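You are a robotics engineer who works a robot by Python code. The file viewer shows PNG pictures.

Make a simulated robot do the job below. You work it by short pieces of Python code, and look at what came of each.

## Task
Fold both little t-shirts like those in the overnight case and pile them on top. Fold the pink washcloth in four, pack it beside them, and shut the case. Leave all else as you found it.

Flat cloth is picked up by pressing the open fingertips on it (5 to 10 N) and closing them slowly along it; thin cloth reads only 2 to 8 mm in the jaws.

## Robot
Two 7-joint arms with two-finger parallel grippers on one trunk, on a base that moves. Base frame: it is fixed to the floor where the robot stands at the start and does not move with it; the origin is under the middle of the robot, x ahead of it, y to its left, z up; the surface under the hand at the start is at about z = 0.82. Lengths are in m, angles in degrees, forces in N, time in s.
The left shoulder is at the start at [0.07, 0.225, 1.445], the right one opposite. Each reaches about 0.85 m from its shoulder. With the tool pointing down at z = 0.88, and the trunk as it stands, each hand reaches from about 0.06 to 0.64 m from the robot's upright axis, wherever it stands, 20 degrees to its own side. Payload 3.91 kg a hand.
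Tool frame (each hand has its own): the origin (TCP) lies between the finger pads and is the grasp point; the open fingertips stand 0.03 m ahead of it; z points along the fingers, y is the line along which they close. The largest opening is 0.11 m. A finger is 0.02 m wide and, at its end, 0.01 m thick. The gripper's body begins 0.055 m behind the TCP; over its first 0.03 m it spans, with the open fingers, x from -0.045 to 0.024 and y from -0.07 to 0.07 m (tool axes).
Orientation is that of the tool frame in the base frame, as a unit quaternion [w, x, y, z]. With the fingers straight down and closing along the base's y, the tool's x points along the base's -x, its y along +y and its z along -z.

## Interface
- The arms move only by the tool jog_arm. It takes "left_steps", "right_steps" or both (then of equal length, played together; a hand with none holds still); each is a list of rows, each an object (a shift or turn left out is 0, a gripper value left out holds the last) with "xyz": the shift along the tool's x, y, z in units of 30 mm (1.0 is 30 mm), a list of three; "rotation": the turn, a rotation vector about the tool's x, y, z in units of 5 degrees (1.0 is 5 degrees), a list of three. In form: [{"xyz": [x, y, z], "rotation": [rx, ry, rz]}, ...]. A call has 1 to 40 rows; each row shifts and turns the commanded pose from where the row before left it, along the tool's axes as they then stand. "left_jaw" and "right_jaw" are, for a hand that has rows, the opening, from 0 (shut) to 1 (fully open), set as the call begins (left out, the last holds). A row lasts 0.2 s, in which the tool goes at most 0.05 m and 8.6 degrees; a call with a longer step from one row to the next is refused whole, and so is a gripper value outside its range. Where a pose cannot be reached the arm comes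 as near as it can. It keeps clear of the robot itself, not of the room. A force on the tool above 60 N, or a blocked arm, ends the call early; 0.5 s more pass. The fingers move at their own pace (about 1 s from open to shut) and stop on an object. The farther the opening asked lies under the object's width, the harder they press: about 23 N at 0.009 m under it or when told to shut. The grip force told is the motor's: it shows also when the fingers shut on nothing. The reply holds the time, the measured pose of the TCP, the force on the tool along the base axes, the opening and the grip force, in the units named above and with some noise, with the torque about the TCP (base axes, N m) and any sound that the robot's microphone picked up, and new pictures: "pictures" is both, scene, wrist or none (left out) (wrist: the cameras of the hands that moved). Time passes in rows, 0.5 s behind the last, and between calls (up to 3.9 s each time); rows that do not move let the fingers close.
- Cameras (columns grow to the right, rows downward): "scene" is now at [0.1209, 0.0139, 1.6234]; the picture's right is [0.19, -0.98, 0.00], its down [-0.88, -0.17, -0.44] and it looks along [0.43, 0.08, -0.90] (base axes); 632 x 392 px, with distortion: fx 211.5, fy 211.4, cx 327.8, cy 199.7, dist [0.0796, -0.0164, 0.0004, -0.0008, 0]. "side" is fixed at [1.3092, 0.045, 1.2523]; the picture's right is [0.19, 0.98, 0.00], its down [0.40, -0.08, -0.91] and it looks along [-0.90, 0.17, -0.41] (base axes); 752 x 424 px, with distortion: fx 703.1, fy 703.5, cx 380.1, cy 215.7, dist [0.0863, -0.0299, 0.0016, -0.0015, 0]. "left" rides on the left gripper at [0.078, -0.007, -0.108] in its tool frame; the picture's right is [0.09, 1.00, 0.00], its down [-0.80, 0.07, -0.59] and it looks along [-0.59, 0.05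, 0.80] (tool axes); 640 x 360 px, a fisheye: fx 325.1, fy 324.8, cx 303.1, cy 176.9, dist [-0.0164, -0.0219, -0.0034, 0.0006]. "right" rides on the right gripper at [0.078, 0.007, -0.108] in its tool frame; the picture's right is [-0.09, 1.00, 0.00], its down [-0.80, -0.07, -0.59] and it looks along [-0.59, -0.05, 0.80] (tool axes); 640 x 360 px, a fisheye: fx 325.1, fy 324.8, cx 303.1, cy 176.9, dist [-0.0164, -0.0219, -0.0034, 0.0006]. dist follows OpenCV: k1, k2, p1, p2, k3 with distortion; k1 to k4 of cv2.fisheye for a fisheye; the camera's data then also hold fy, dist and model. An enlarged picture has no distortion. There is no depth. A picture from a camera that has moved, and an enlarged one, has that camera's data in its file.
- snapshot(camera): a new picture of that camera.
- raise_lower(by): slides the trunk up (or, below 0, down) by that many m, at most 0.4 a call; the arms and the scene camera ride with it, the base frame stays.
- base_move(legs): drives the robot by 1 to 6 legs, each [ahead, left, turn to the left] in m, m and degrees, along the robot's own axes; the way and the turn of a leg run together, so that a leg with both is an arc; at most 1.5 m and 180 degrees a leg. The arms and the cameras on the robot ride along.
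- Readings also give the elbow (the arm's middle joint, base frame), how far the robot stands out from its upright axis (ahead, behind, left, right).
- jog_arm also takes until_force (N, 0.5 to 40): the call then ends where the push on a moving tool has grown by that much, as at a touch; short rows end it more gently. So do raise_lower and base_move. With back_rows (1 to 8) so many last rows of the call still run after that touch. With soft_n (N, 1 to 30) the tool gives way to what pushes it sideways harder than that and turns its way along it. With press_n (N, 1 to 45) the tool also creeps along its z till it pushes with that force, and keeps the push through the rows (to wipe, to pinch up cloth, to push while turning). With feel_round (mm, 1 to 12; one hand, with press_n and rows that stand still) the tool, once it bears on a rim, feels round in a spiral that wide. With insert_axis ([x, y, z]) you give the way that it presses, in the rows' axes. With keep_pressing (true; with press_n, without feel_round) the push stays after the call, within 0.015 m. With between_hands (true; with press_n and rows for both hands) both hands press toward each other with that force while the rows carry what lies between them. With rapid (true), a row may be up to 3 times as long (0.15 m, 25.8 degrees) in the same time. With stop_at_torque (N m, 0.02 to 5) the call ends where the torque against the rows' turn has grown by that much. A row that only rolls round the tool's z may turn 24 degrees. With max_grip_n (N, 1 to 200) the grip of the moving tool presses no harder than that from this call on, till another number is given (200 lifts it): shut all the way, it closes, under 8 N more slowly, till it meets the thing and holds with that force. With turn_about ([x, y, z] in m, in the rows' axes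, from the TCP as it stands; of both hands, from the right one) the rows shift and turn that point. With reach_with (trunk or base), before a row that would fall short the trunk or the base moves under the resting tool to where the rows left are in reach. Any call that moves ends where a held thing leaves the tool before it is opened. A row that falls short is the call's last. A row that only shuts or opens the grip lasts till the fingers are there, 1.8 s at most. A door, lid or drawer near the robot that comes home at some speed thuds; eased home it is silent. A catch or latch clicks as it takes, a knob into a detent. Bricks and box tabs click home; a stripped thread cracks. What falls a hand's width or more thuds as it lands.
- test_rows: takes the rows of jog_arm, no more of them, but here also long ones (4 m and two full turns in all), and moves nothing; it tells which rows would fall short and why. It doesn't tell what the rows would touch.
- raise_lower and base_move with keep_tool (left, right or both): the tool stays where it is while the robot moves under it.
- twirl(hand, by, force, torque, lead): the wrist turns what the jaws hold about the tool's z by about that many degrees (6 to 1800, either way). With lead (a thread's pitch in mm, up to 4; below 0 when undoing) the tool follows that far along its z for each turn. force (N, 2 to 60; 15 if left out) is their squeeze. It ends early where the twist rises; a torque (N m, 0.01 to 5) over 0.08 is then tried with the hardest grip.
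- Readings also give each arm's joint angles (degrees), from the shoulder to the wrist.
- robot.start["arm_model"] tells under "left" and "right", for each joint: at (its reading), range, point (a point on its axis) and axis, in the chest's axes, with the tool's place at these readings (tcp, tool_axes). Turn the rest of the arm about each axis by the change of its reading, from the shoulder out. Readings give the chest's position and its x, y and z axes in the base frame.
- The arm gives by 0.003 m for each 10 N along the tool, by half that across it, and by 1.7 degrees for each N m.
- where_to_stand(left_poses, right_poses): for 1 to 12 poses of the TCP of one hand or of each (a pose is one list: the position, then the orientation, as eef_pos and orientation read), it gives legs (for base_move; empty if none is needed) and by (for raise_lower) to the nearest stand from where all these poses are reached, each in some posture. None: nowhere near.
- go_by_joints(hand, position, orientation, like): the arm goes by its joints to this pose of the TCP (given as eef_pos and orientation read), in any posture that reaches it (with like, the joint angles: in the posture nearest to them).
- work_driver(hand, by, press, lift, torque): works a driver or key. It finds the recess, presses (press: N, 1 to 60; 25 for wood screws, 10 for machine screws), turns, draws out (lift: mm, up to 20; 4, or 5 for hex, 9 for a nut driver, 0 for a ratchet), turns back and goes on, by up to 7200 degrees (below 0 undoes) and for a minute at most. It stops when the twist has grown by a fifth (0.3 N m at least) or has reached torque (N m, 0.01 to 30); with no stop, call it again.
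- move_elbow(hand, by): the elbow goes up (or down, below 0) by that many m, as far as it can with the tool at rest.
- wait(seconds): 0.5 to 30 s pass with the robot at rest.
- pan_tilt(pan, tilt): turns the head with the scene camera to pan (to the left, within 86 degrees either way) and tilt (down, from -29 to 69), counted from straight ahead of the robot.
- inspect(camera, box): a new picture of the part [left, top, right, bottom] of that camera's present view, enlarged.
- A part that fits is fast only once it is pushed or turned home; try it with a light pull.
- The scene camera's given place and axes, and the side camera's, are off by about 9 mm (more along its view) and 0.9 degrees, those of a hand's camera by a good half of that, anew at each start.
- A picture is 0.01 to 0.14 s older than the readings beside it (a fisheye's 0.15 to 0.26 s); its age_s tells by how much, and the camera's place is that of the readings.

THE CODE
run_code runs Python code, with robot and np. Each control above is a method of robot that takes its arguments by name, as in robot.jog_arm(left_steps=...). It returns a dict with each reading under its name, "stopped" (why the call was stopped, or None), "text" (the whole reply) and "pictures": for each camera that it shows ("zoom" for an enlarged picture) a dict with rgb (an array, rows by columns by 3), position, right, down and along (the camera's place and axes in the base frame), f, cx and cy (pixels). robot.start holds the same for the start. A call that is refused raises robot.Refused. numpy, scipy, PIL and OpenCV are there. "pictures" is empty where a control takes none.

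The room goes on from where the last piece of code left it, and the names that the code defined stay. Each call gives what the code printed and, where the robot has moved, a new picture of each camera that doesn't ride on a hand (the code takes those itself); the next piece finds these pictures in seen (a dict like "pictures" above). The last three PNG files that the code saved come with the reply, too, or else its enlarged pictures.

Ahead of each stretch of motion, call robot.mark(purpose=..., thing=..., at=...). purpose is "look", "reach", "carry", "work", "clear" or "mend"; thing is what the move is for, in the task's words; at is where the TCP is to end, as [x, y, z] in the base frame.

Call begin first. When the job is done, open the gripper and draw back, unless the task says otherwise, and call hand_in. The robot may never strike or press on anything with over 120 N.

Request:
begin()

```text
The code runs in /workdir/runs/start0.
clock: 0.0
left_eef_pos: [0.4586, 0.3168, 0.9506]
left_orientation: [-0.002, 0.003, 1.0, 0.0]
left_wrist_force: [0.0, 0.0, 0.0]
left_torque: [0.0, 0.0, 0.0]
left_opening: 0.1098
left_grasp_force: 0.1
left_joint angles: [3.1, 0.7, 13.6, 89.3, -1.6, -92.5, -12.4]
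left_elbow: [0.105, 0.233, 1.147]
right_eef_pos: [0.3612, -0.1015, 1.0087]
right_orientation: [-0.002, -0.001, 1.0, -0.001]
right_wrist_force: [0.0, 0.0, 0.0]
right_torque: [0.0, 0.0, 0.0]
right_opening: 0.1098
right_grasp_force: 0.1
right_joint angles: [-10.9, 5.0, -23.1, 113.5, 0.9, -101.6, 22.6]
right_elbow: [0.031, -0.243, 1.147]
trunk travel left (down, up): [-0.94, 0.0]
robot x, y, heading: [0.002, 0.0026, 0.2]
stands out: [0.5, 0.26, 0.39, 0.31]
chest position: [0.0038, 0.0008, 1.4448]
chest axes: [[1.0, 0.0, -0.0026], [0.0, 1.0, -0.0006], [0.0026, 0.0006, 1.0]]
head pan, tilt: [11.1, 63.7]
at 0 s; pictures: scene, side
```

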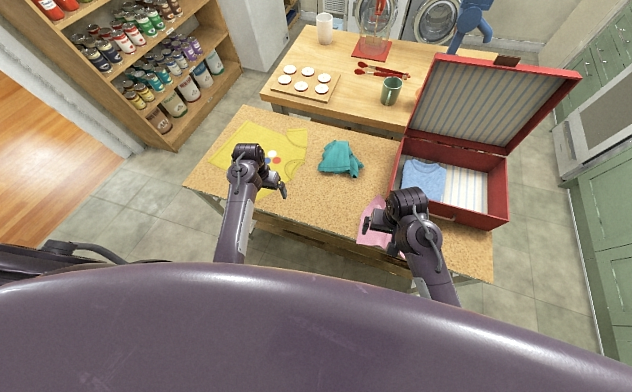

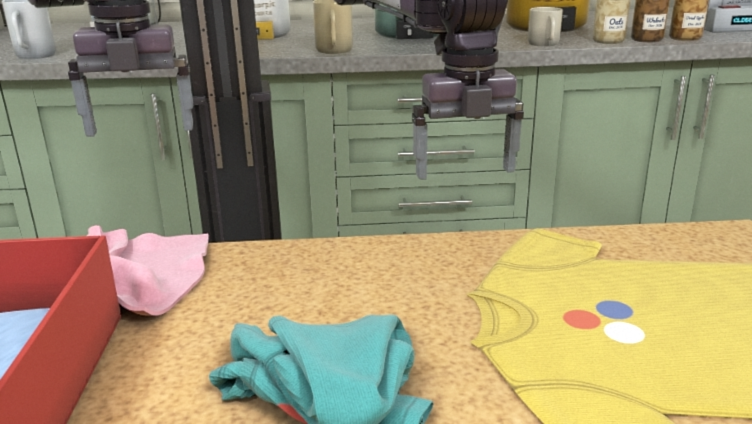

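```python
import numpy as np, cv2
from PIL import Image
print(robot.start.keys())
for k,v in robot.start['pictures'].items():
    print(k,{a:(b if a!='rgb' else b.shape) for a,b in v.items()})
def save(p,name,scale=1):
    im=Image.fromarray(p['rgb'] if isinstance(p,dict) else p)
    if scale!=1: im=im.resize((int(im.width*scale),int(im.height*scale)),Image.LANCZOS)
    im.save(name)
r=robot.inspect(camera='scene',box=[380,110,530,240]); print(r['text']); z1=r['pictures']['zoom']; save(z1,'a.png')
print({a:(b if a!='rgb' else b.shape) for a,b in z1.items()})
r=robot.inspect(camera='scene',box=[180,95,330,215]); z2=r['pictures']['zoom']; save(z2,'b.png')
r=robot.inspect(camera='scene',box=[295,120,425,260]); z3=r['pictures']['zoom']; save(z3,'c.png')
```

```text
dict_keys(['stopped', 'text', 'clock', 'left_eef_pos', 'left_orientation', 'left_wrist_force', 'left_torque', 'left_opening', 'left_grasp_force', 'left_joint angles', 'left_elbow', 'right_eef_pos', 'right_orientation', 'right_wrist_force', 'right_torque', 'right_opening', 'right_grasp_force', 'right_joint angles', 'right_elbow', 'trunk travel left (down, up)', 'robot x, y, heading', 'stands out', 'chest position', 'chest axes', 'head pan, tilt', 'pictures', 'arm_model'])
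scene {'position': array([0.1209, 0.0139, 1.6234]), 'right': array([ 0.192 , -0.9814,  0.    ]), 'down': array([-0.8809, -0.1724, -0.4408]), 'along': array([ 0.4326,  0.0846, -0.8976]), 'f': 211.5, 'cx': 327.8, 'cy': 199.7, 'fy': 211.4, 'dist': array([ 0.0796, -0.0164,  0.0004, -0.0008,  0.    ]), 'model': 'radial', 'age_s': 0.048, 'rgb': (392, 632, 3)}
right {'position': array([ 0.2829, -0.0937,  1.1167]), 'right': array([ 0.0895,  0.996 , -0.0038]), 'down': array([ 0.8024, -0.0698,  0.5928]), 'along': array([ 0.5902, -0.056 , -0.8054]), 'f': 325.1, 'cx': 303.1, 'cy': 176.9, 'fy': 324.8, 'dist': array([-0.0164, -0.0219, -0.0034,  0.0006]), 'model': 'fisheye', 'age_s': 0.179, 'rgb': (360, 640, 3)}
left {'position': array([0.3805, 0.3107, 1.0586]), 'right': array([-0.0794,  0.9969, -0.0012]), 'down': array([0.8033, 0.0646, 0.5922]), 'along': array([ 0.5903,  0.0459, -0.8059]), 'f': 325.1, 'cx': 303.1, 'cy': 176.9, 'fy': 324.8, 'dist': array([-0.0164, -0.0219, -0.0034,  0.0006]), 'model': 'fisheye', 'age_s': 0.176, 'rgb': (360, 640, 3)}
side {'position': array([1.3092, 0.045 , 1.2523]), 'right': array([0.1888, 0.982 , 0.    ]), 'down': array([ 0.3992, -0.0768, -0.9137]), 'along': array([-0.8972,  0.1725, -0.4065]), 'f': 703.1, 'cx': 380.1, 'cy': 215.7, 'fy': 703.5, 'dist': array([ 0.0863, -0.0299,  0.0016, -0.0015,  0.    ]), 'model': 'radial', 'age_s': 0.082, 'rgb': (424, 752, 3)}
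3.03 times; it has an f, cx and cy of its own
{'position': array([0.1209, 0.0139, 1.6234]), 'right': array([ 0.192 , -0.9814,  0.    ]), 'down': array([-0.8809, -0.1724, -0.4408]), 'along': array([ 0.4326,  0.0846, -0.8976]), 'f': 641.8, 'cx': -53.6, 'cy': 267.9, 'age_s': 0.048, 'rgb': (389, 632, 3)}
at 0 s; pictures: a.png, b.png, c.png
```

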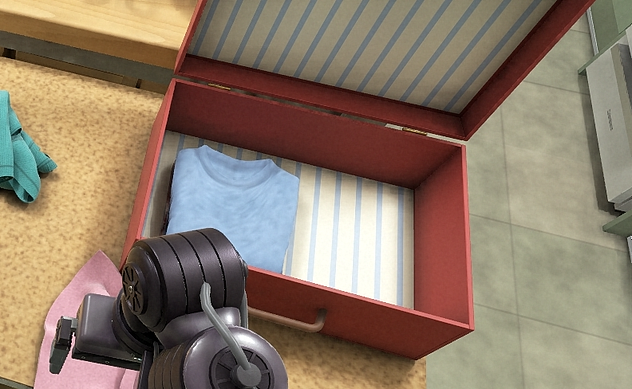

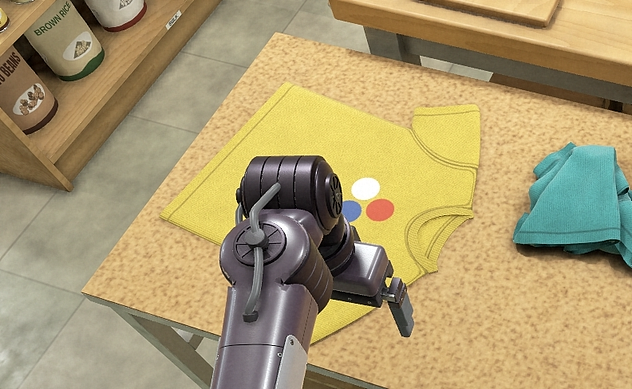

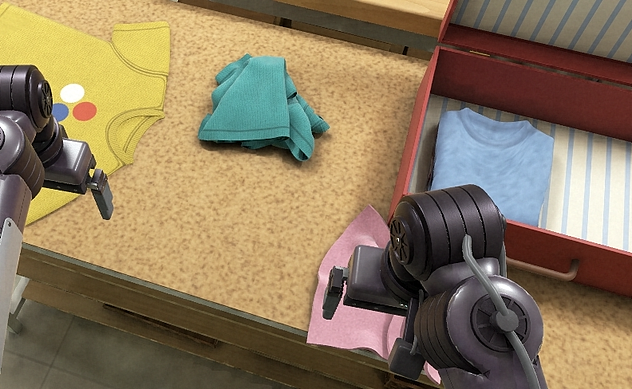

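```python
S={}
for c in ['scene','side','left','right']:
    r=robot.snapshot(camera=c); S[c]=r['pictures'][c]
save(S['left'],'a.png',2); save(S['right'],'b.png',2)
r=robot.inspect(camera='scene',box=[395,145,460,210]); z4=r['pictures']['zoom']; save(z4,'c.png',2)
print(r['text'])
print(robot.start['arm_model'])
```

```text
6.05 times; it has an f, cx and cy of its own
{'left': {'at': [3.06, 0.67, 13.63, 89.33, -1.57, -92.51, -12.45], 'range': [[-66.0, 170.0], [-23.0, 147.0], [-147.0, 147.0], [2.0, 144.0], [-84.0, 84.0], [-115.0, 115.0], [-172.0, 172.0]], 'point': [[0.0662, 0.1542, 0.0004], [0.0662, 0.2242, 0.0005], [0.0713, 0.2253, -0.0894], [0.1025, 0.2326, -0.2979], [0.38, 0.3, -0.3048], [0.4533, 0.3156, -0.3014], [0.4534, 0.3157, -0.3564]], 'axis': [[0.0, -1.0, -0.0006], [0.9984, 0.0, 0.0561], [-0.0561, -0.0123, 0.9984], [0.2359, -0.9718, 0.0013], [-0.0446, -0.0095, 0.999], [0.2092, -0.9779, 0.0], [-0.0018, -0.0004, 1.0]], 'slides': [False, False, False, False, False, False, False], 'tcp': [0.4536, 0.3157, -0.4914], 'tool_axes': [[-1.0, 0.0066, -0.0018], [0.0066, 1.0, 0.0004], [0.0018, 0.0004, -1.0]]}, 'right': {'at': [-10.92, 5.02, -23.06, 113.52, 0.9, -101.6, 22.63], 'range': [[-66.0, 170.0], [-23.0, 147.0], [-147.0, 147.0], [2.0, 144.0], [-84.0, 84.0], [-115.0, 115.0], [-172.0, 172.0]], 'point': [[0.0662, -0.1558, 0.0003], [0.0662, -0.2258, 0.0002], [0.0495, -0.2336, -0.0878], [0.0284, -0.2441, -0.2975], [0.2878, -0.1307, -0.2594], [0.3556, -0.1023, -0.2442], [0.3557, -0.1024, -0.2992]], 'axis': [[0.0, -1.0, -0.0006], [-0.9824, -0.0001, 0.1868], [-0.1861, -0.0869, -0.9787], [0.3998, -0.9166, 0.0054], [0.1876, 0.076, -0.9793], [0.3857, -0.9226, 0.0022], [0.0022, -0.0015, -1.0]], 'slides': [False, False, False, False, False, False, False], 'tcp': [0.356, -0.1026, -0.4342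], 'tool_axes': [[-1.0, -0.0009, -0.0022], [-0.0009, 1.0, -0.0015], [0.0022, -0.0015, -1.0]]}}
at 0 s; pictures: a.png, b.png, c.png
```

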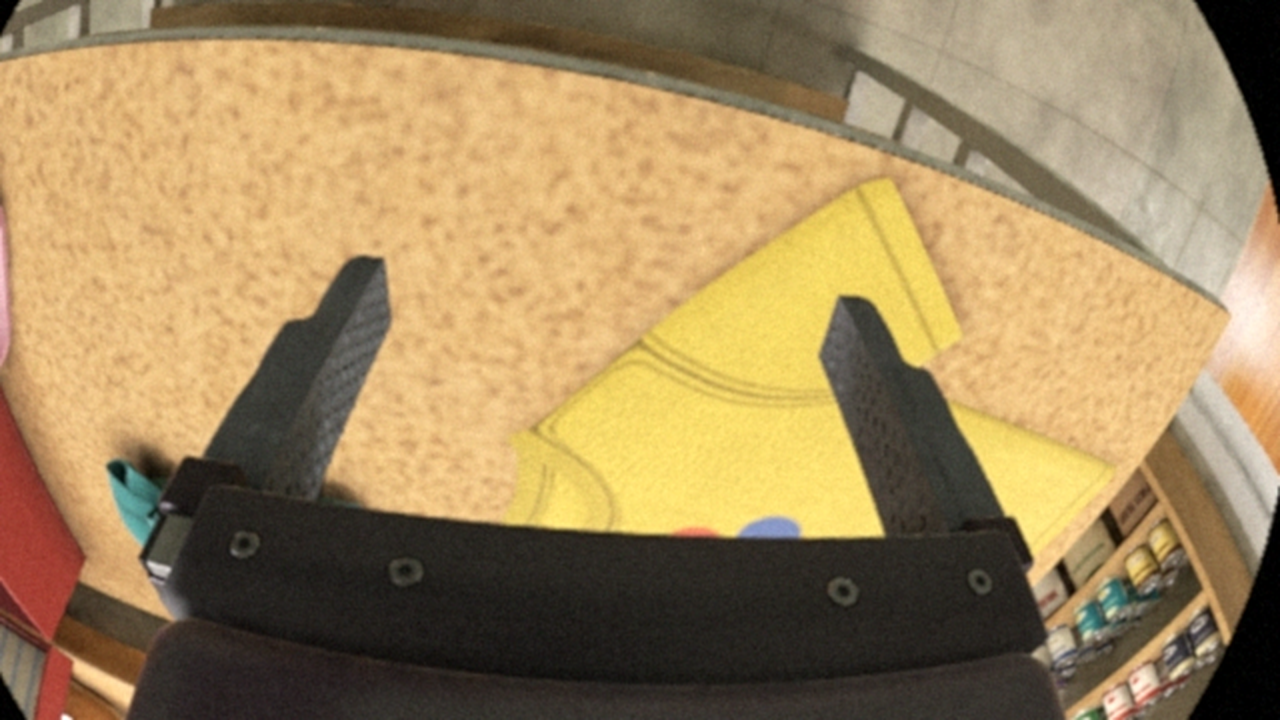

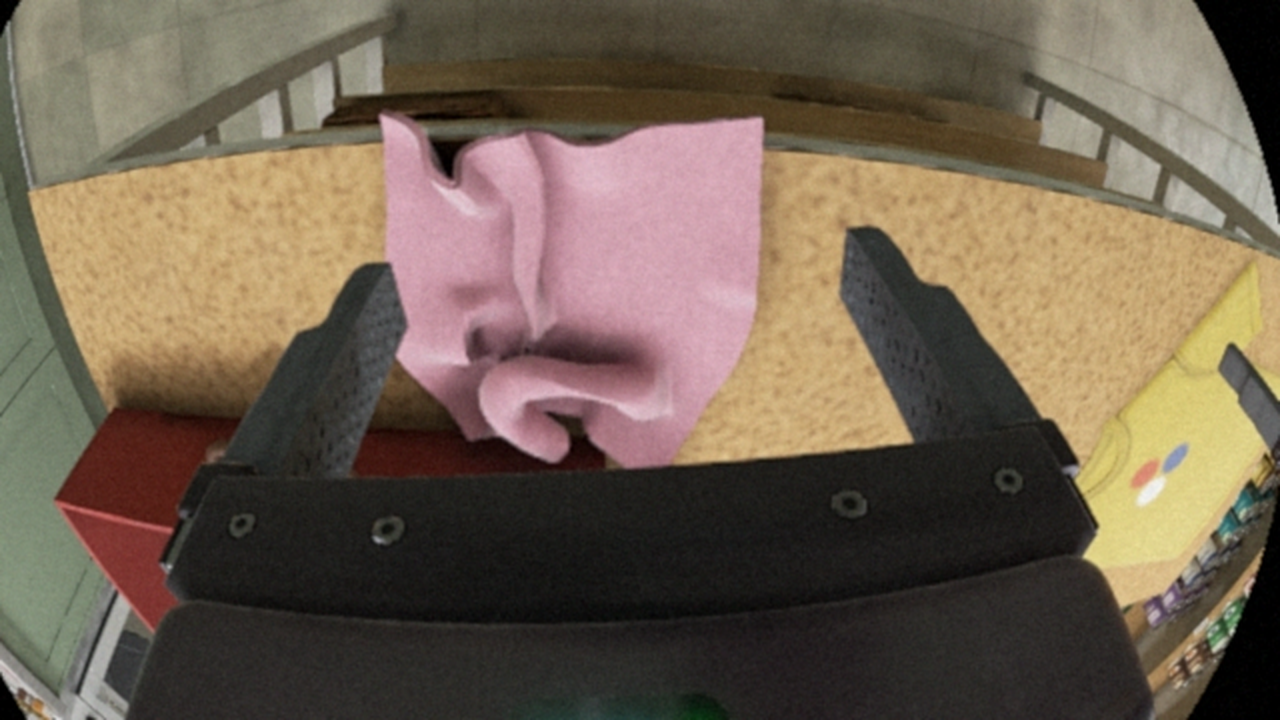

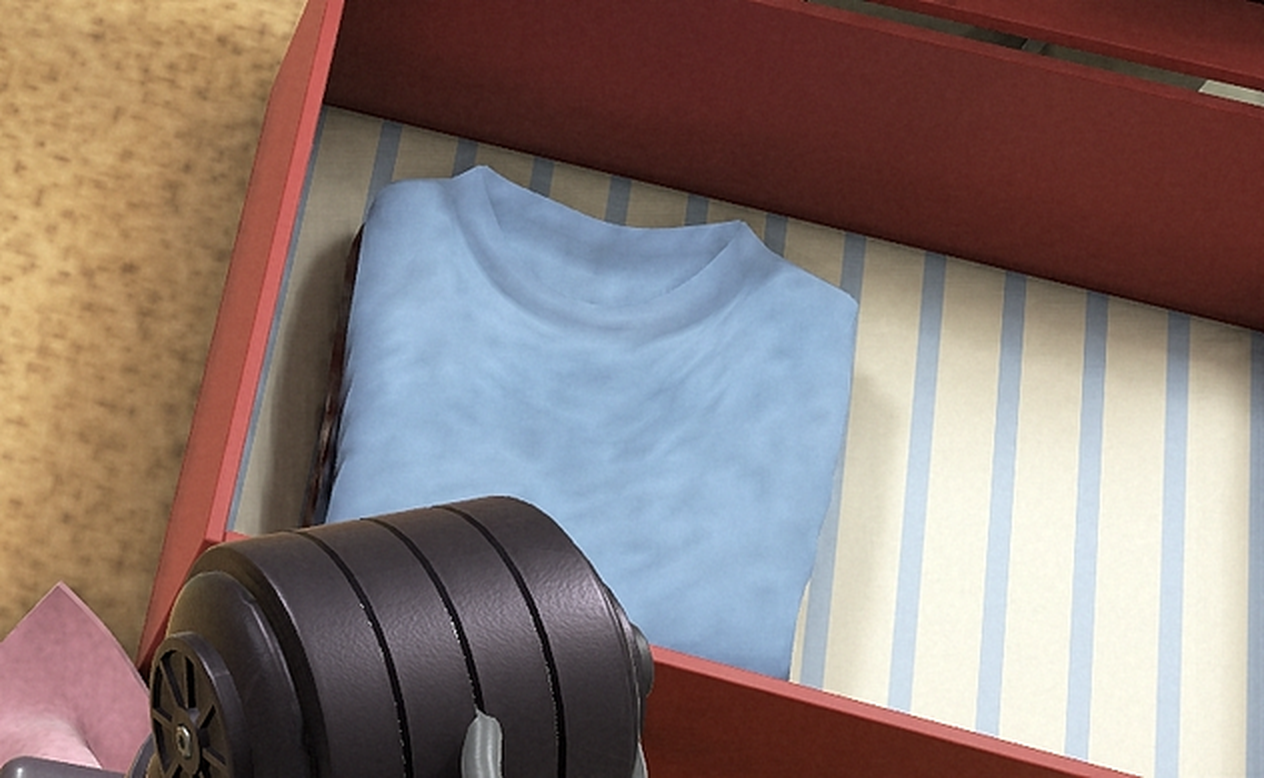

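```python
from scipy.spatial.transform import Rotation as Rot
def proj(p,P):
    P=np.atleast_2d(np.asarray(P,float)); d=P-p['position']
    x=d@p['right']; y=d@p['down']; z=d@p['along']
    fx=p['f']; fy=p.get('fy',fx); m=p.get('model')
    if m=='fisheye':
        k=p['dist']; rr=np.hypot(x,y)+1e-12; th=np.arctan2(rr,z)
        td=th*(1+k[0]*th**2+k[1]*th**4+k[2]*th**6+k[3]*th**8)
        u=td*x/rr; v=td*y/rr; bad=th>1.35
    else:
        bad=z<1e-3; z=np.where(bad,1,z); u=x/z; v=y/z
        if m=='radial':
            k1,k2,p1,p2,k3=p['dist']; r2=u*u+v*v; s=1+k1*r2+k2*r2**2+k3*r2**3
            bad=bad|(r2>3.6)
            u,v=u*s+2*p1*u*v+p2*(r2+2*u*u), v*s+p1*(r2+2*v*v)+2*p2*u*v
    o=np.stack([fx*u+p['cx'],fy*v+p['cy']],1); o[bad]=-1e4
    return o
def ray(p,uv):
    fx=p['f']; fy=p.get('fy',fx); m=p.get('model')
    u=(uv[0]-p['cx'])/fx; v=(uv[1]-p['cy'])/fy
    if m=='fisheye':
        k=p['dist']; td=np.hypot(u,v)+1e-12; th=td
        for i in range(30): th=td/(1+k[0]*th**2+k[1]*th**4+k[2]*th**6+k[3]*th**8)
        c=np.array([np.sin(th)*u/td,np.sin(th)*v/td,np.cos(th)])
    else:
        if m=='radial':
            k1,k2,p1,p2,k3=p['dist']; u0,v0=u,v
            for i in range(30):
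                r2=u*u+v*v; s=1+k1*r2+k2*r2**2+k3*r2**3
                u,v=(u0-2*p1*u*v-p2*(r2+2*u*u))/s,(v0-p1*(r2+2*v*v)-2*p2*u*v)/s
        c=np.array([u,v,1.])
    d=c[0]*p['right']+c[1]*p['down']+c[2]*p['along']
    return d/np.linalg.norm(d)
def onz(p,uv,z=0.82):
    d=ray(p,uv); return p['position']+d*(z-p['position'][2])/d[2]
def tri(*obs):
    A=np.zeros((3,3)); b=np.zeros(3)
    for p,uv in obs:
        d=ray(p,uv); M=np.eye(3)-np.outer(d,d); A+=M; b+=M@p['position']
    X=np.linalg.solve(A,b)
    return X,[round(float(np.linalg.norm(np.cross(X-p['position'],ray(p,uv)))),4) for p,uv in obs]
def ortho(p,x0,x1,y0,y1,z=0.82,s=1200,grid=0.05,pts=None):
    W=int((y1-y0)*s); H=int((x1-x0)*s)
    yy=y1-np.arange(W)/s; xx=x1-np.arange(H)/s
    X,Y=np.meshgrid(xx,yy,indexing='ij')
    uv=proj(p,np.stack([X.ravel(),Y.ravel(),np.full(X.size,z)],1)).reshape(H,W,2).astype(np.float32)
    im=cv2.remap(p['rgb'],uv[...,0],uv[...,1],cv2.INTER_CUBIC)
    if grid:
        o=im.copy()
        for g in np.arange(np.ceil(x0/grid-1e-6)*grid,x1+1e-6,grid):
            r_=int(round((x1-g)*s)); cv2.line(o,(0,r_),(W,r_),(0,0,0),1); cv2.putText(im,'%.2f'%g,(2,r_-2),0,0.42,(255,255,255),1); cv2.putText(o,'%.2f'%g,(2,r_-2),0,0.42,(255,255,255),1)
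        for g in np.arange(np.ceil(y0/grid-1e-6)*grid,y1+1e-6,grid):
            c_=int(round((y1-g)*s)); cv2.line(o,(c_,0),(c_,H),(0,0,0),1); cv2.putText(im,'%.2f'%g,(c_+2,12),0,0.42,(255,255,255),1); cv2.putText(o,'%.2f'%g,(c_+2,12),0,0.42,(255,255,255),1)
        im=cv2.addWeighted(im,0.7,o,0.3,0)
    if pts is not None:
        for q in pts: cv2.circle(im,(int((y1-q[1])*s),int((x1-q[0])*s)),4,(255,0,0),-1)
    return im
save(ortho(S['scene'],0.2,0.9,-0.6,0.8,s=1000),'a.png')
save(ortho(S['side'],0.2,0.9,-0.6,0.8,s=1000),'b.png')
save(np.vstack([ortho(S['left'],0.2,0.7,-0.6,0.8,s=1000),ortho(S['right'],0.2,0.7,-0.6,0.8,s=1000)]),'c.png')
```

```text
at 0 s; pictures: a.png, b.png, c.png
```

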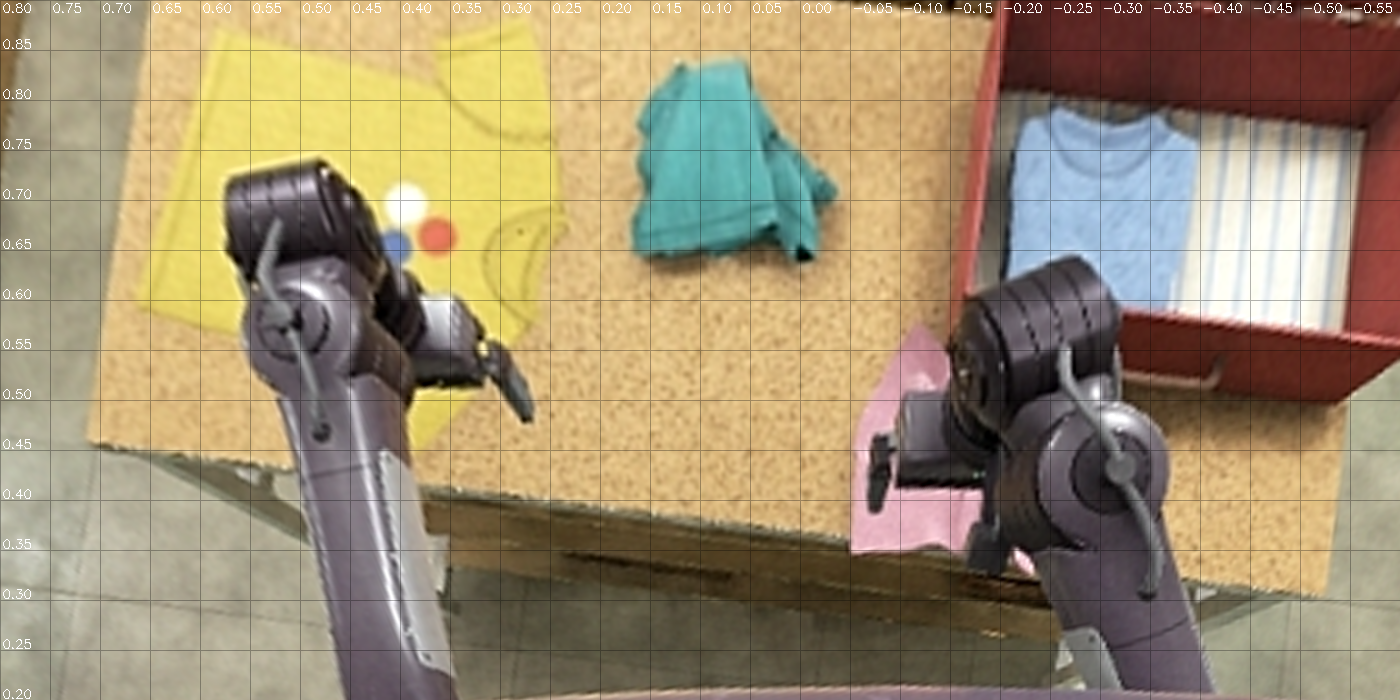

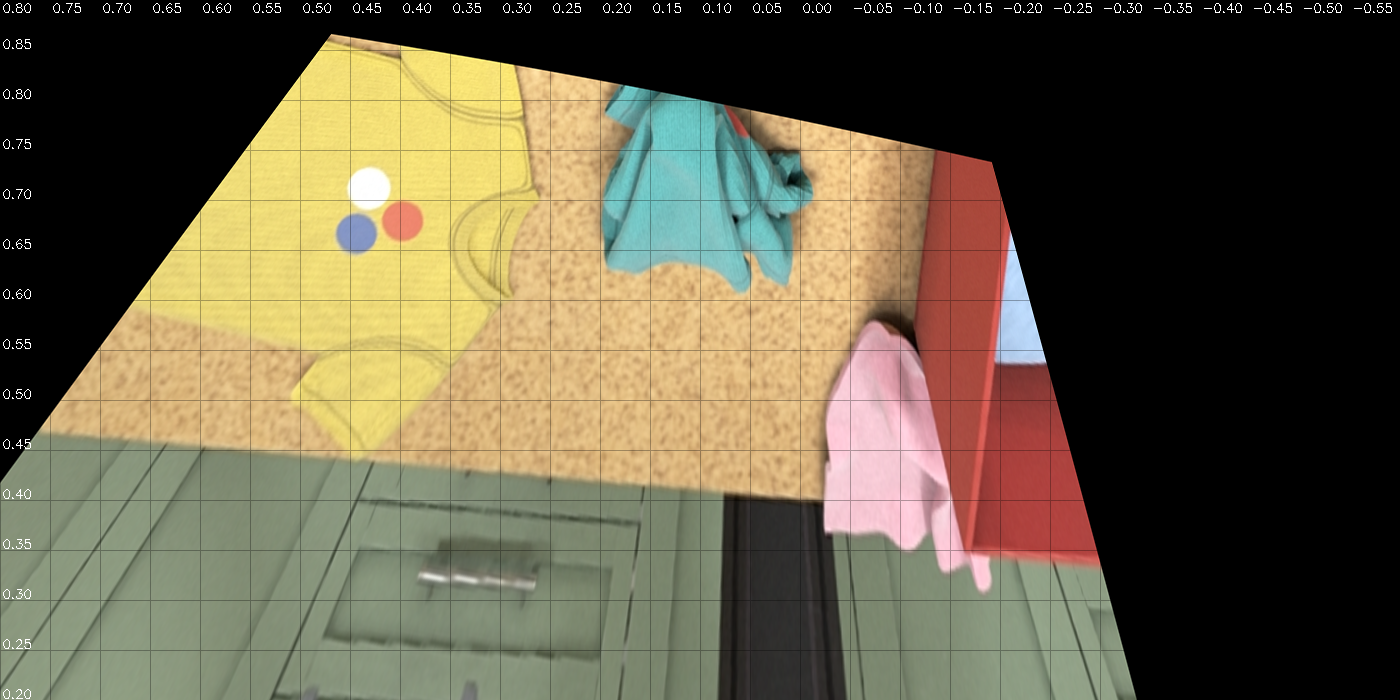

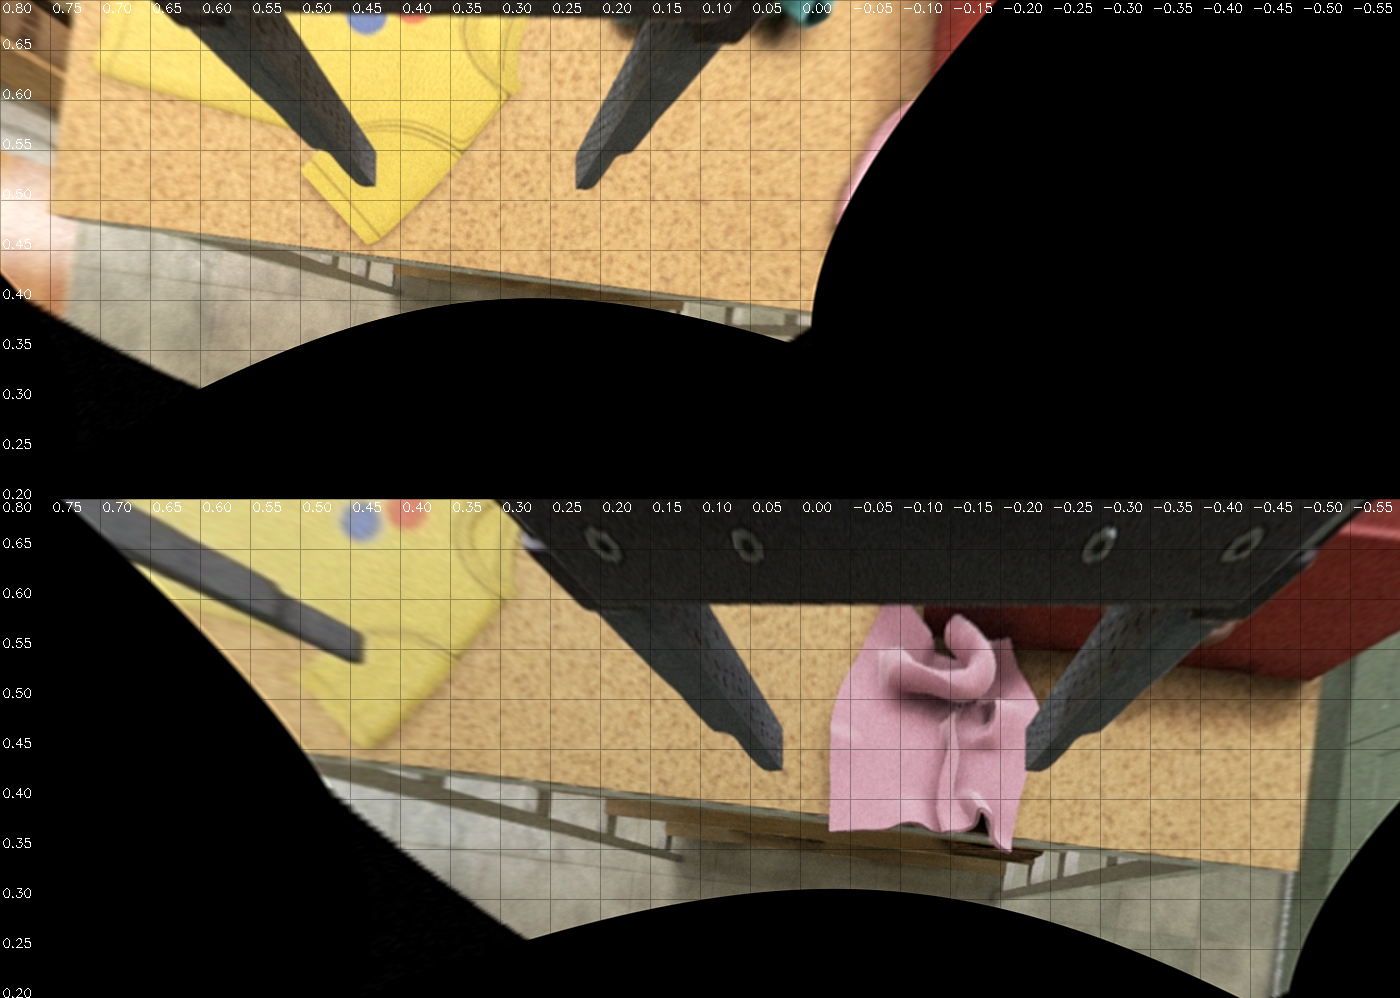

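```python
def zoom(cam,box):
    return robot.inspect(camera=cam,box=[int(round(b)) for b in box])['pictures']['zoom']
za=zoom('side',[440,250,640,390]); save(za,'a.png',1.5)
zb=zoom('side',[190,290,450,424]); save(zb,'b.png',1.5)
zc=zoom('scene',[400,40,590,170]); save(zc,'c.png',2)
```

```text
at 0 s; pictures: a.png, b.png, c.png
```

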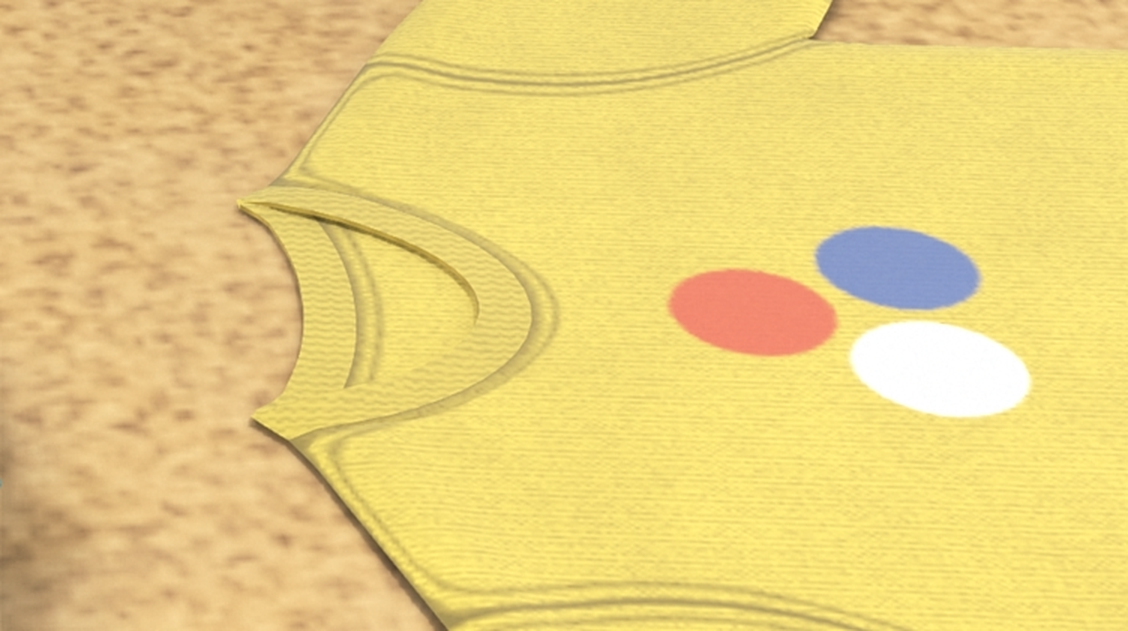

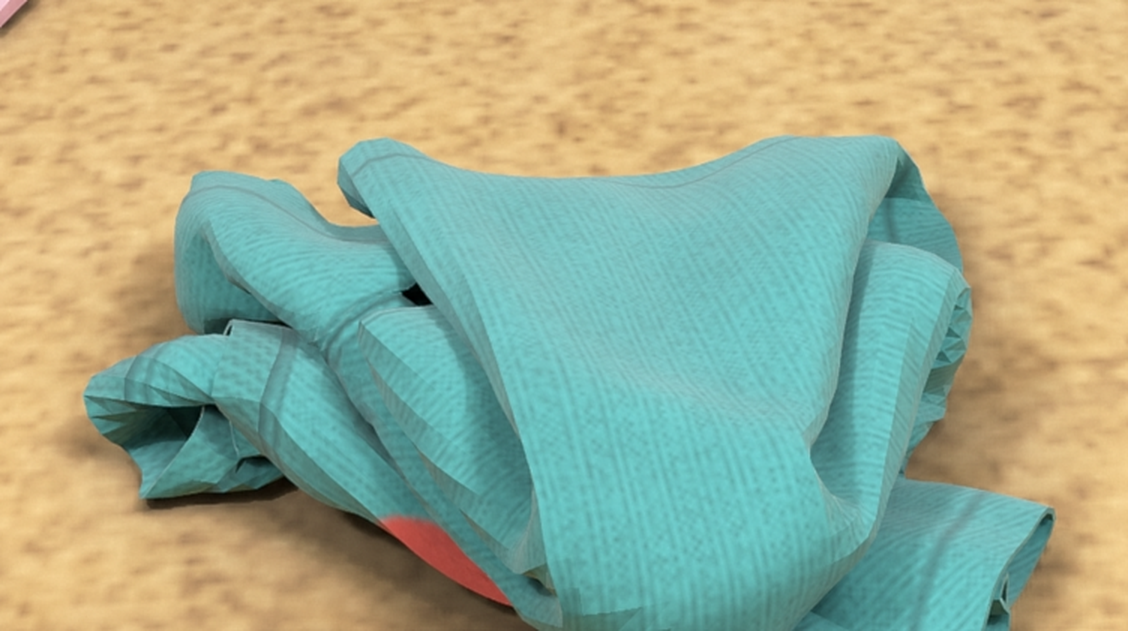

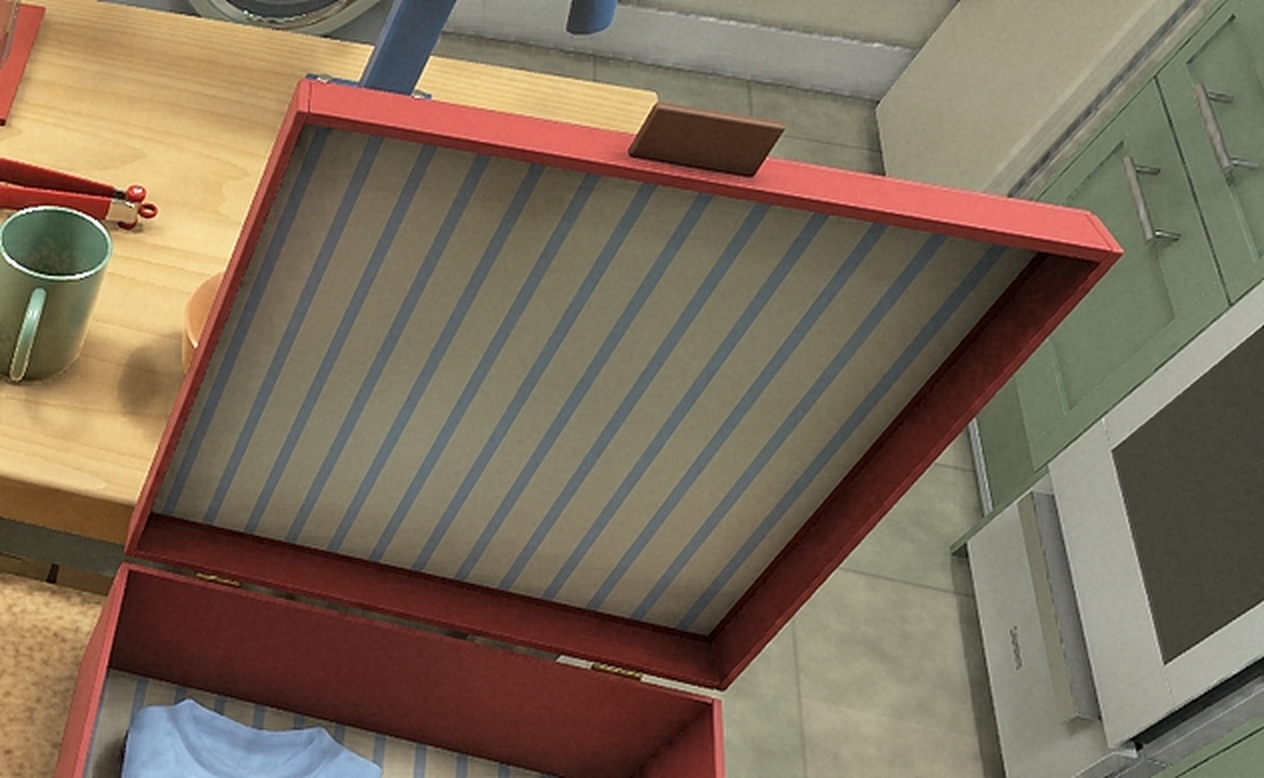

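```python
def grid_pts(x0,x1,y0,y1,z,s):
    W=int(round((y1-y0)*s)); H=int(round((x1-x0)*s))
    X,Y=np.meshgrid(x1-np.arange(H)/s,y1-np.arange(W)/s,indexing='ij')
    return np.stack([X.ravel(),Y.ravel(),np.full(X.size,z)],1),H,W
def tiles(cam,base,P,mag=4):
    uv=proj(base,P); ok=uv[:,0]>-1000; h,w=base['rgb'].shape[:2]
    u0,v0=np.maximum(uv[ok].min(0)-3,0); u1,v1=np.minimum(uv[ok].max(0)+3,[w,h])
    tw,th=w/mag,h/mag; out=[]
    nu=max(1,int(np.ceil((u1-u0)/(tw*0.85)))); nv=max(1,int(np.ceil((v1-v0)/(th*0.85))))
    for i in range(nu):
        for j in range(nv):
            cu=u0+(i+.5)*(u1-u0)/nu; cv_=v0+(j+.5)*(v1-v0)/nv
            b=[max(0,cu-tw/2),max(0,cv_-th/2),min(w,cu+tw/2),min(h,cv_+th/2)]
            try: out.append(zoom(cam,b))
            except Exception as e: pass
    return out
def mosaic(pics,x0,x1,y0,y1,z=0.82,s=1000):
    P,H,W=grid_pts(x0,x1,y0,y1,z,s); im=np.zeros((H,W,3),np.uint8); best=np.full((H,W),-1.)
    for k,p in enumerate(pics):
        uv=proj(p,P).reshape(H,W,2).astype(np.float32); h,w=p['rgb'].shape[:2]
        m=np.minimum(np.minimum(uv[...,0],w-1-uv[...,0]),np.minimum(uv[...,1],h-1-uv[...,1]))
        if 'model' in p and len(pics)>1: m=np.minimum(m,0.5)
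        sel=(m>best)&(m>=0)
        im[sel]=cv2.remap(p['rgb'],uv[...,0],uv[...,1],cv2.INTER_CUBIC)[sel]; best[sel]=m[sel]
    return im
BOX=(0.3,0.95,-0.55,0.8)
P_,_,_=grid_pts(*BOX,0.82,20)
T0={'scene':tiles('scene',S['scene'],P_,4),'side':[S['side']],'left':[S['left']],'right':[S['right']]}
O={k:mosaic(v,*BOX) for k,v in T0.items()}
save(O['scene'],'a.png')
def hp(im):
    g=cv2.cvtColor(im,cv2.COLOR_RGB2GRAY).astype(np.float32); g=np.log(g+10)
    return cv2.GaussianBlur(g,(0,0),2.0)-cv2.GaussianBlur(g,(0,0),8)
def corkmask(im):
    h=cv2.cvtColor(cv2.GaussianBlur(im,(0,0),2),cv2.COLOR_RGB2HSV)
    return (h[...,0]>12)&(h[...,0]<23)&(h[...,1]>60)&(h[...,1]<160)&(h[...,2]>130)
def match(A,B,R=50,n=32,step=30,thr=0.55):
    a=hp(A); b=hp(B); ma=corkmask(A); mb=corkmask(B); out=[]
    for r_ in range(n,a.shape[0]-n,step):
        for c_ in range(n,a.shape[1]-n,step):
            if ma[r_-n:r_+n,c_-n:c_+n].mean()<0.98: continue
            r0=max(0,r_-n-R); c0=max(0,c_-n-R)
            win=b[r0:r_+n+R,c0:c_+n+R]
            res=cv2.matchTemplate(win,a[r_-n:r_+n,c_-n:c_+n],cv2.TM_CCOEFF_NORMED)
            _,mx,_,loc=cv2.minMaxLoc(res); rb=r0+loc[1]+n; cb=c0+loc[0]+n
            if mx>thr and mb[rb-n:rb+n,cb-n:cb+n].mean()>0.95: out.append((r_,c_,rb,cb,mx))
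    return np.array(out)
M={}
for a,b in [('scene','side'),('scene','left'),('scene','right'),('side','left'),('side','right'),('left','right')]:
    m=match(O[a],O[b]); M[a,b]=m
    print(a,b,len(m), (np.median(m[:,2:4]-m[:,:2],0),np.std(m[:,2:4]-m[:,:2],0)) if len(m) else '')
```

```text
scene side 65 (array([-30., -28.]), array([4.34854257, 2.77307426]))
scene left 51 (array([-25., -22.]), array([1.91274485, 4.89999961]))
scene right 24 (array([-22., -23.]), array([1.21335165, 2.4832774 ]))
side left 46 (array([5., 7.]), array([7.83779318, 0.69156407]))
side right 17 (array([5., 6.]), array([1.77448272, 0.61694638]))
left right 13 (array([ 5., -1.]), array([11.51690294, 11.65784394]))
at 0 s; pictures: a.png
```

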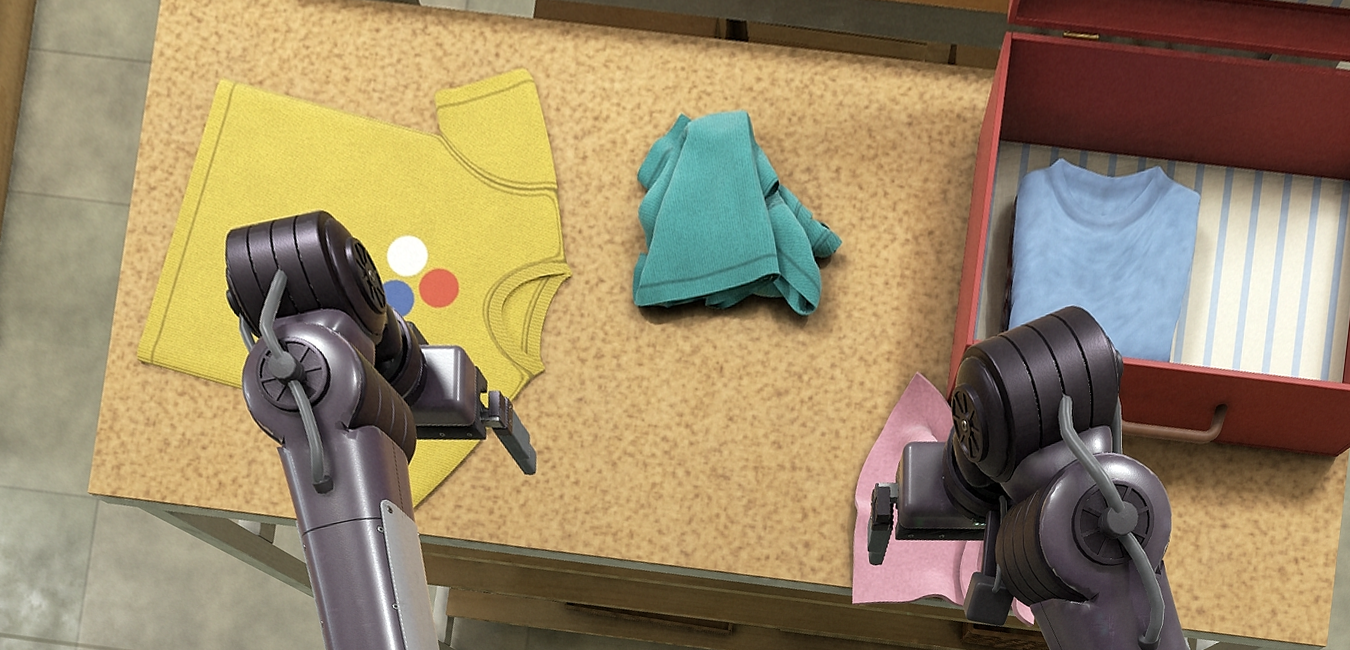

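```python
from scipy.optimize import least_squares
def corr(p,c):
    q=dict(p); Rm=np.stack([p['right'],p['down'],p['along']],1)
    U,_,Vt=np.linalg.svd(Rm); Rm=U@Vt
    R2=Rm@Rot.from_rotvec(c[3:]).as_matrix()
    q['position']=p['position']+Rm@c[:3]; q['right'],q['down'],q['along']=R2.T
    return q
def px2w(r_,c_,box=BOX,s=1000,z=0.82): return np.array([box[1]-r_/s,box[3]-c_/s,z])
OBS=[]
for (a,b),m in M.items():
    d=m[:,2:4]-m[:,:2]; ok=np.abs(d-np.median(d,0)).max(1)<14
    for row in m[ok]:
        OBS.append((a,S[a],proj(S[a],px2w(*row[:2]))[0],b,S[b],proj(S[b],px2w(*row[2:4]))[0]))
def dirc(p,uv):
    d=ray(p,uv); Rm=np.stack([p['right'],p['down'],p['along']],1); return np.linalg.solve(Rm,d)
names=['scene','side','left','right']
def pack(OBS):
    return [(a,pa,dirc(pa,ua),b,pb,dirc(pb,ub)) for a,pa,ua,b,pb,ub in OBS]
PO=pack(OBS); PT=[]
def fit(PO,PT,zt=0.82,zs=0.005):
    def res(x):
        C={n:x[6*i:6*i+6] for i,n in enumerate(names)}; z=x[24]; out=[]; cache={}
        def cam(n,p):
            if id(p) not in cache:
                q=corr(p,C[n]); cache[id(p)]=(q['position'],np.stack([q['right'],q['down'],q['along']],1))
            return cache[id(p)]
        def hit(n,p,d):
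            o,Rm=cam(n,p); w=Rm@d; return (o+w*(z-o[2])/w[2])[:2]
        for a,pa,da,b,pb,db in PO: out+=list((hit(a,pa,da)-hit(b,pb,db))/0.002)
        for a,pa,da,X,sg in PT:
            o,Rm=cam(a,pa); w=Rm@da; w/=np.linalg.norm(w); out+=list(np.cross(X-o,w)/sg)
        for n in names:
            k=1 if n in('scene','side') else 0.55
            out+=list(C[n][:3]/(np.array([.005,.005,.008])*k))+list(C[n][3:]/(np.radians(0.6)*k))
        out.append((z-zt)/zs)
        return np.array(out)
    x0=np.zeros(25); x0[24]=zt
    r=least_squares(res,x0,loss='soft_l1',x_scale=0.01,f_scale=2)
    C={n:r.x[6*i:6*i+6] for i,n in enumerate(names)}
    for n in names: print(n,np.round(C[n][:3]*1000,1),np.round(np.degrees(C[n][3:]),2))
    print('z',r.x[24],'rms',np.sqrt(np.mean(r.fun**2)))
    return C,r.x[24]
CAL,ZT=fit(PO,PT)
def q2R(q): return Rot.from_quat([q[1],q[2],q[3],q[0]]).as_matrix()
def R2q(R): 
    q=Rot.from_matrix(R).as_quat(); return [q[3],q[0],q[1],q[2]]
st=robot.start
def fingers(st,h):
    R=q2R(st[h+'_orientation']); p=np.array(st[h+'_eef_pos']); o=st[h+'_opening']/2
    return [[p+R@np.array([x,s*(o+y),0.03]) for x,y in[(-.01,0),(.01,0),(.01,.01),(-.01,.01)]] for s in(1,-1)]
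def draw(p,polys,sc=2,col=(255,0,0)):
    im=cv2.resize(p['rgb'],None,fx=sc,fy=sc,interpolation=cv2.INTER_CUBIC)
    for pl in polys:
        uv=(proj(p,np.array(pl))+0.5)*sc-0.5
        if uv.min()>-1000: cv2.polylines(im,[np.round(uv).astype(np.int32)],True,col,1)
    return im
F=fingers(st,'left')+fingers(st,'right')
zs1=zoom('side',[390,110,540,195]); zs2=zoom('side',[60,70,210,155])
save(np.vstack([draw(corr(z_,CAL['side']),F,1.5) for z_ in(zs1,zs2)]),'a.png')
zc1=zoom('scene',[250,160,310,210]); zc2=zoom('scene',[345,200,405,250])
save(np.vstack([draw(corr(z_,CAL['scene']),F,1.5) for z_ in(zc1,zc2)]),'b.png')
save(np.vstack([draw(corr(S[h],CAL[h]),F,2)[100:500] for h in('left','right')]),'c.png')
```

```text
scene [-2.7 -4.6  8.9] [ 1.28 -0.86 -0.01]
side [-2.3 -1.8 -2.5] [ 0.02 -0.25  0.9 ]
left [ 1.1 -3.1 -0.3] [-0.13 -0.22 -0.33]
right [-1.2  1.6 -0.4] [ 0.05 -0.09  0.18]
z 0.8205290120070512 rms 0.27932606459299963
at 0 s; pictures: a.png, b.png, c.png
```

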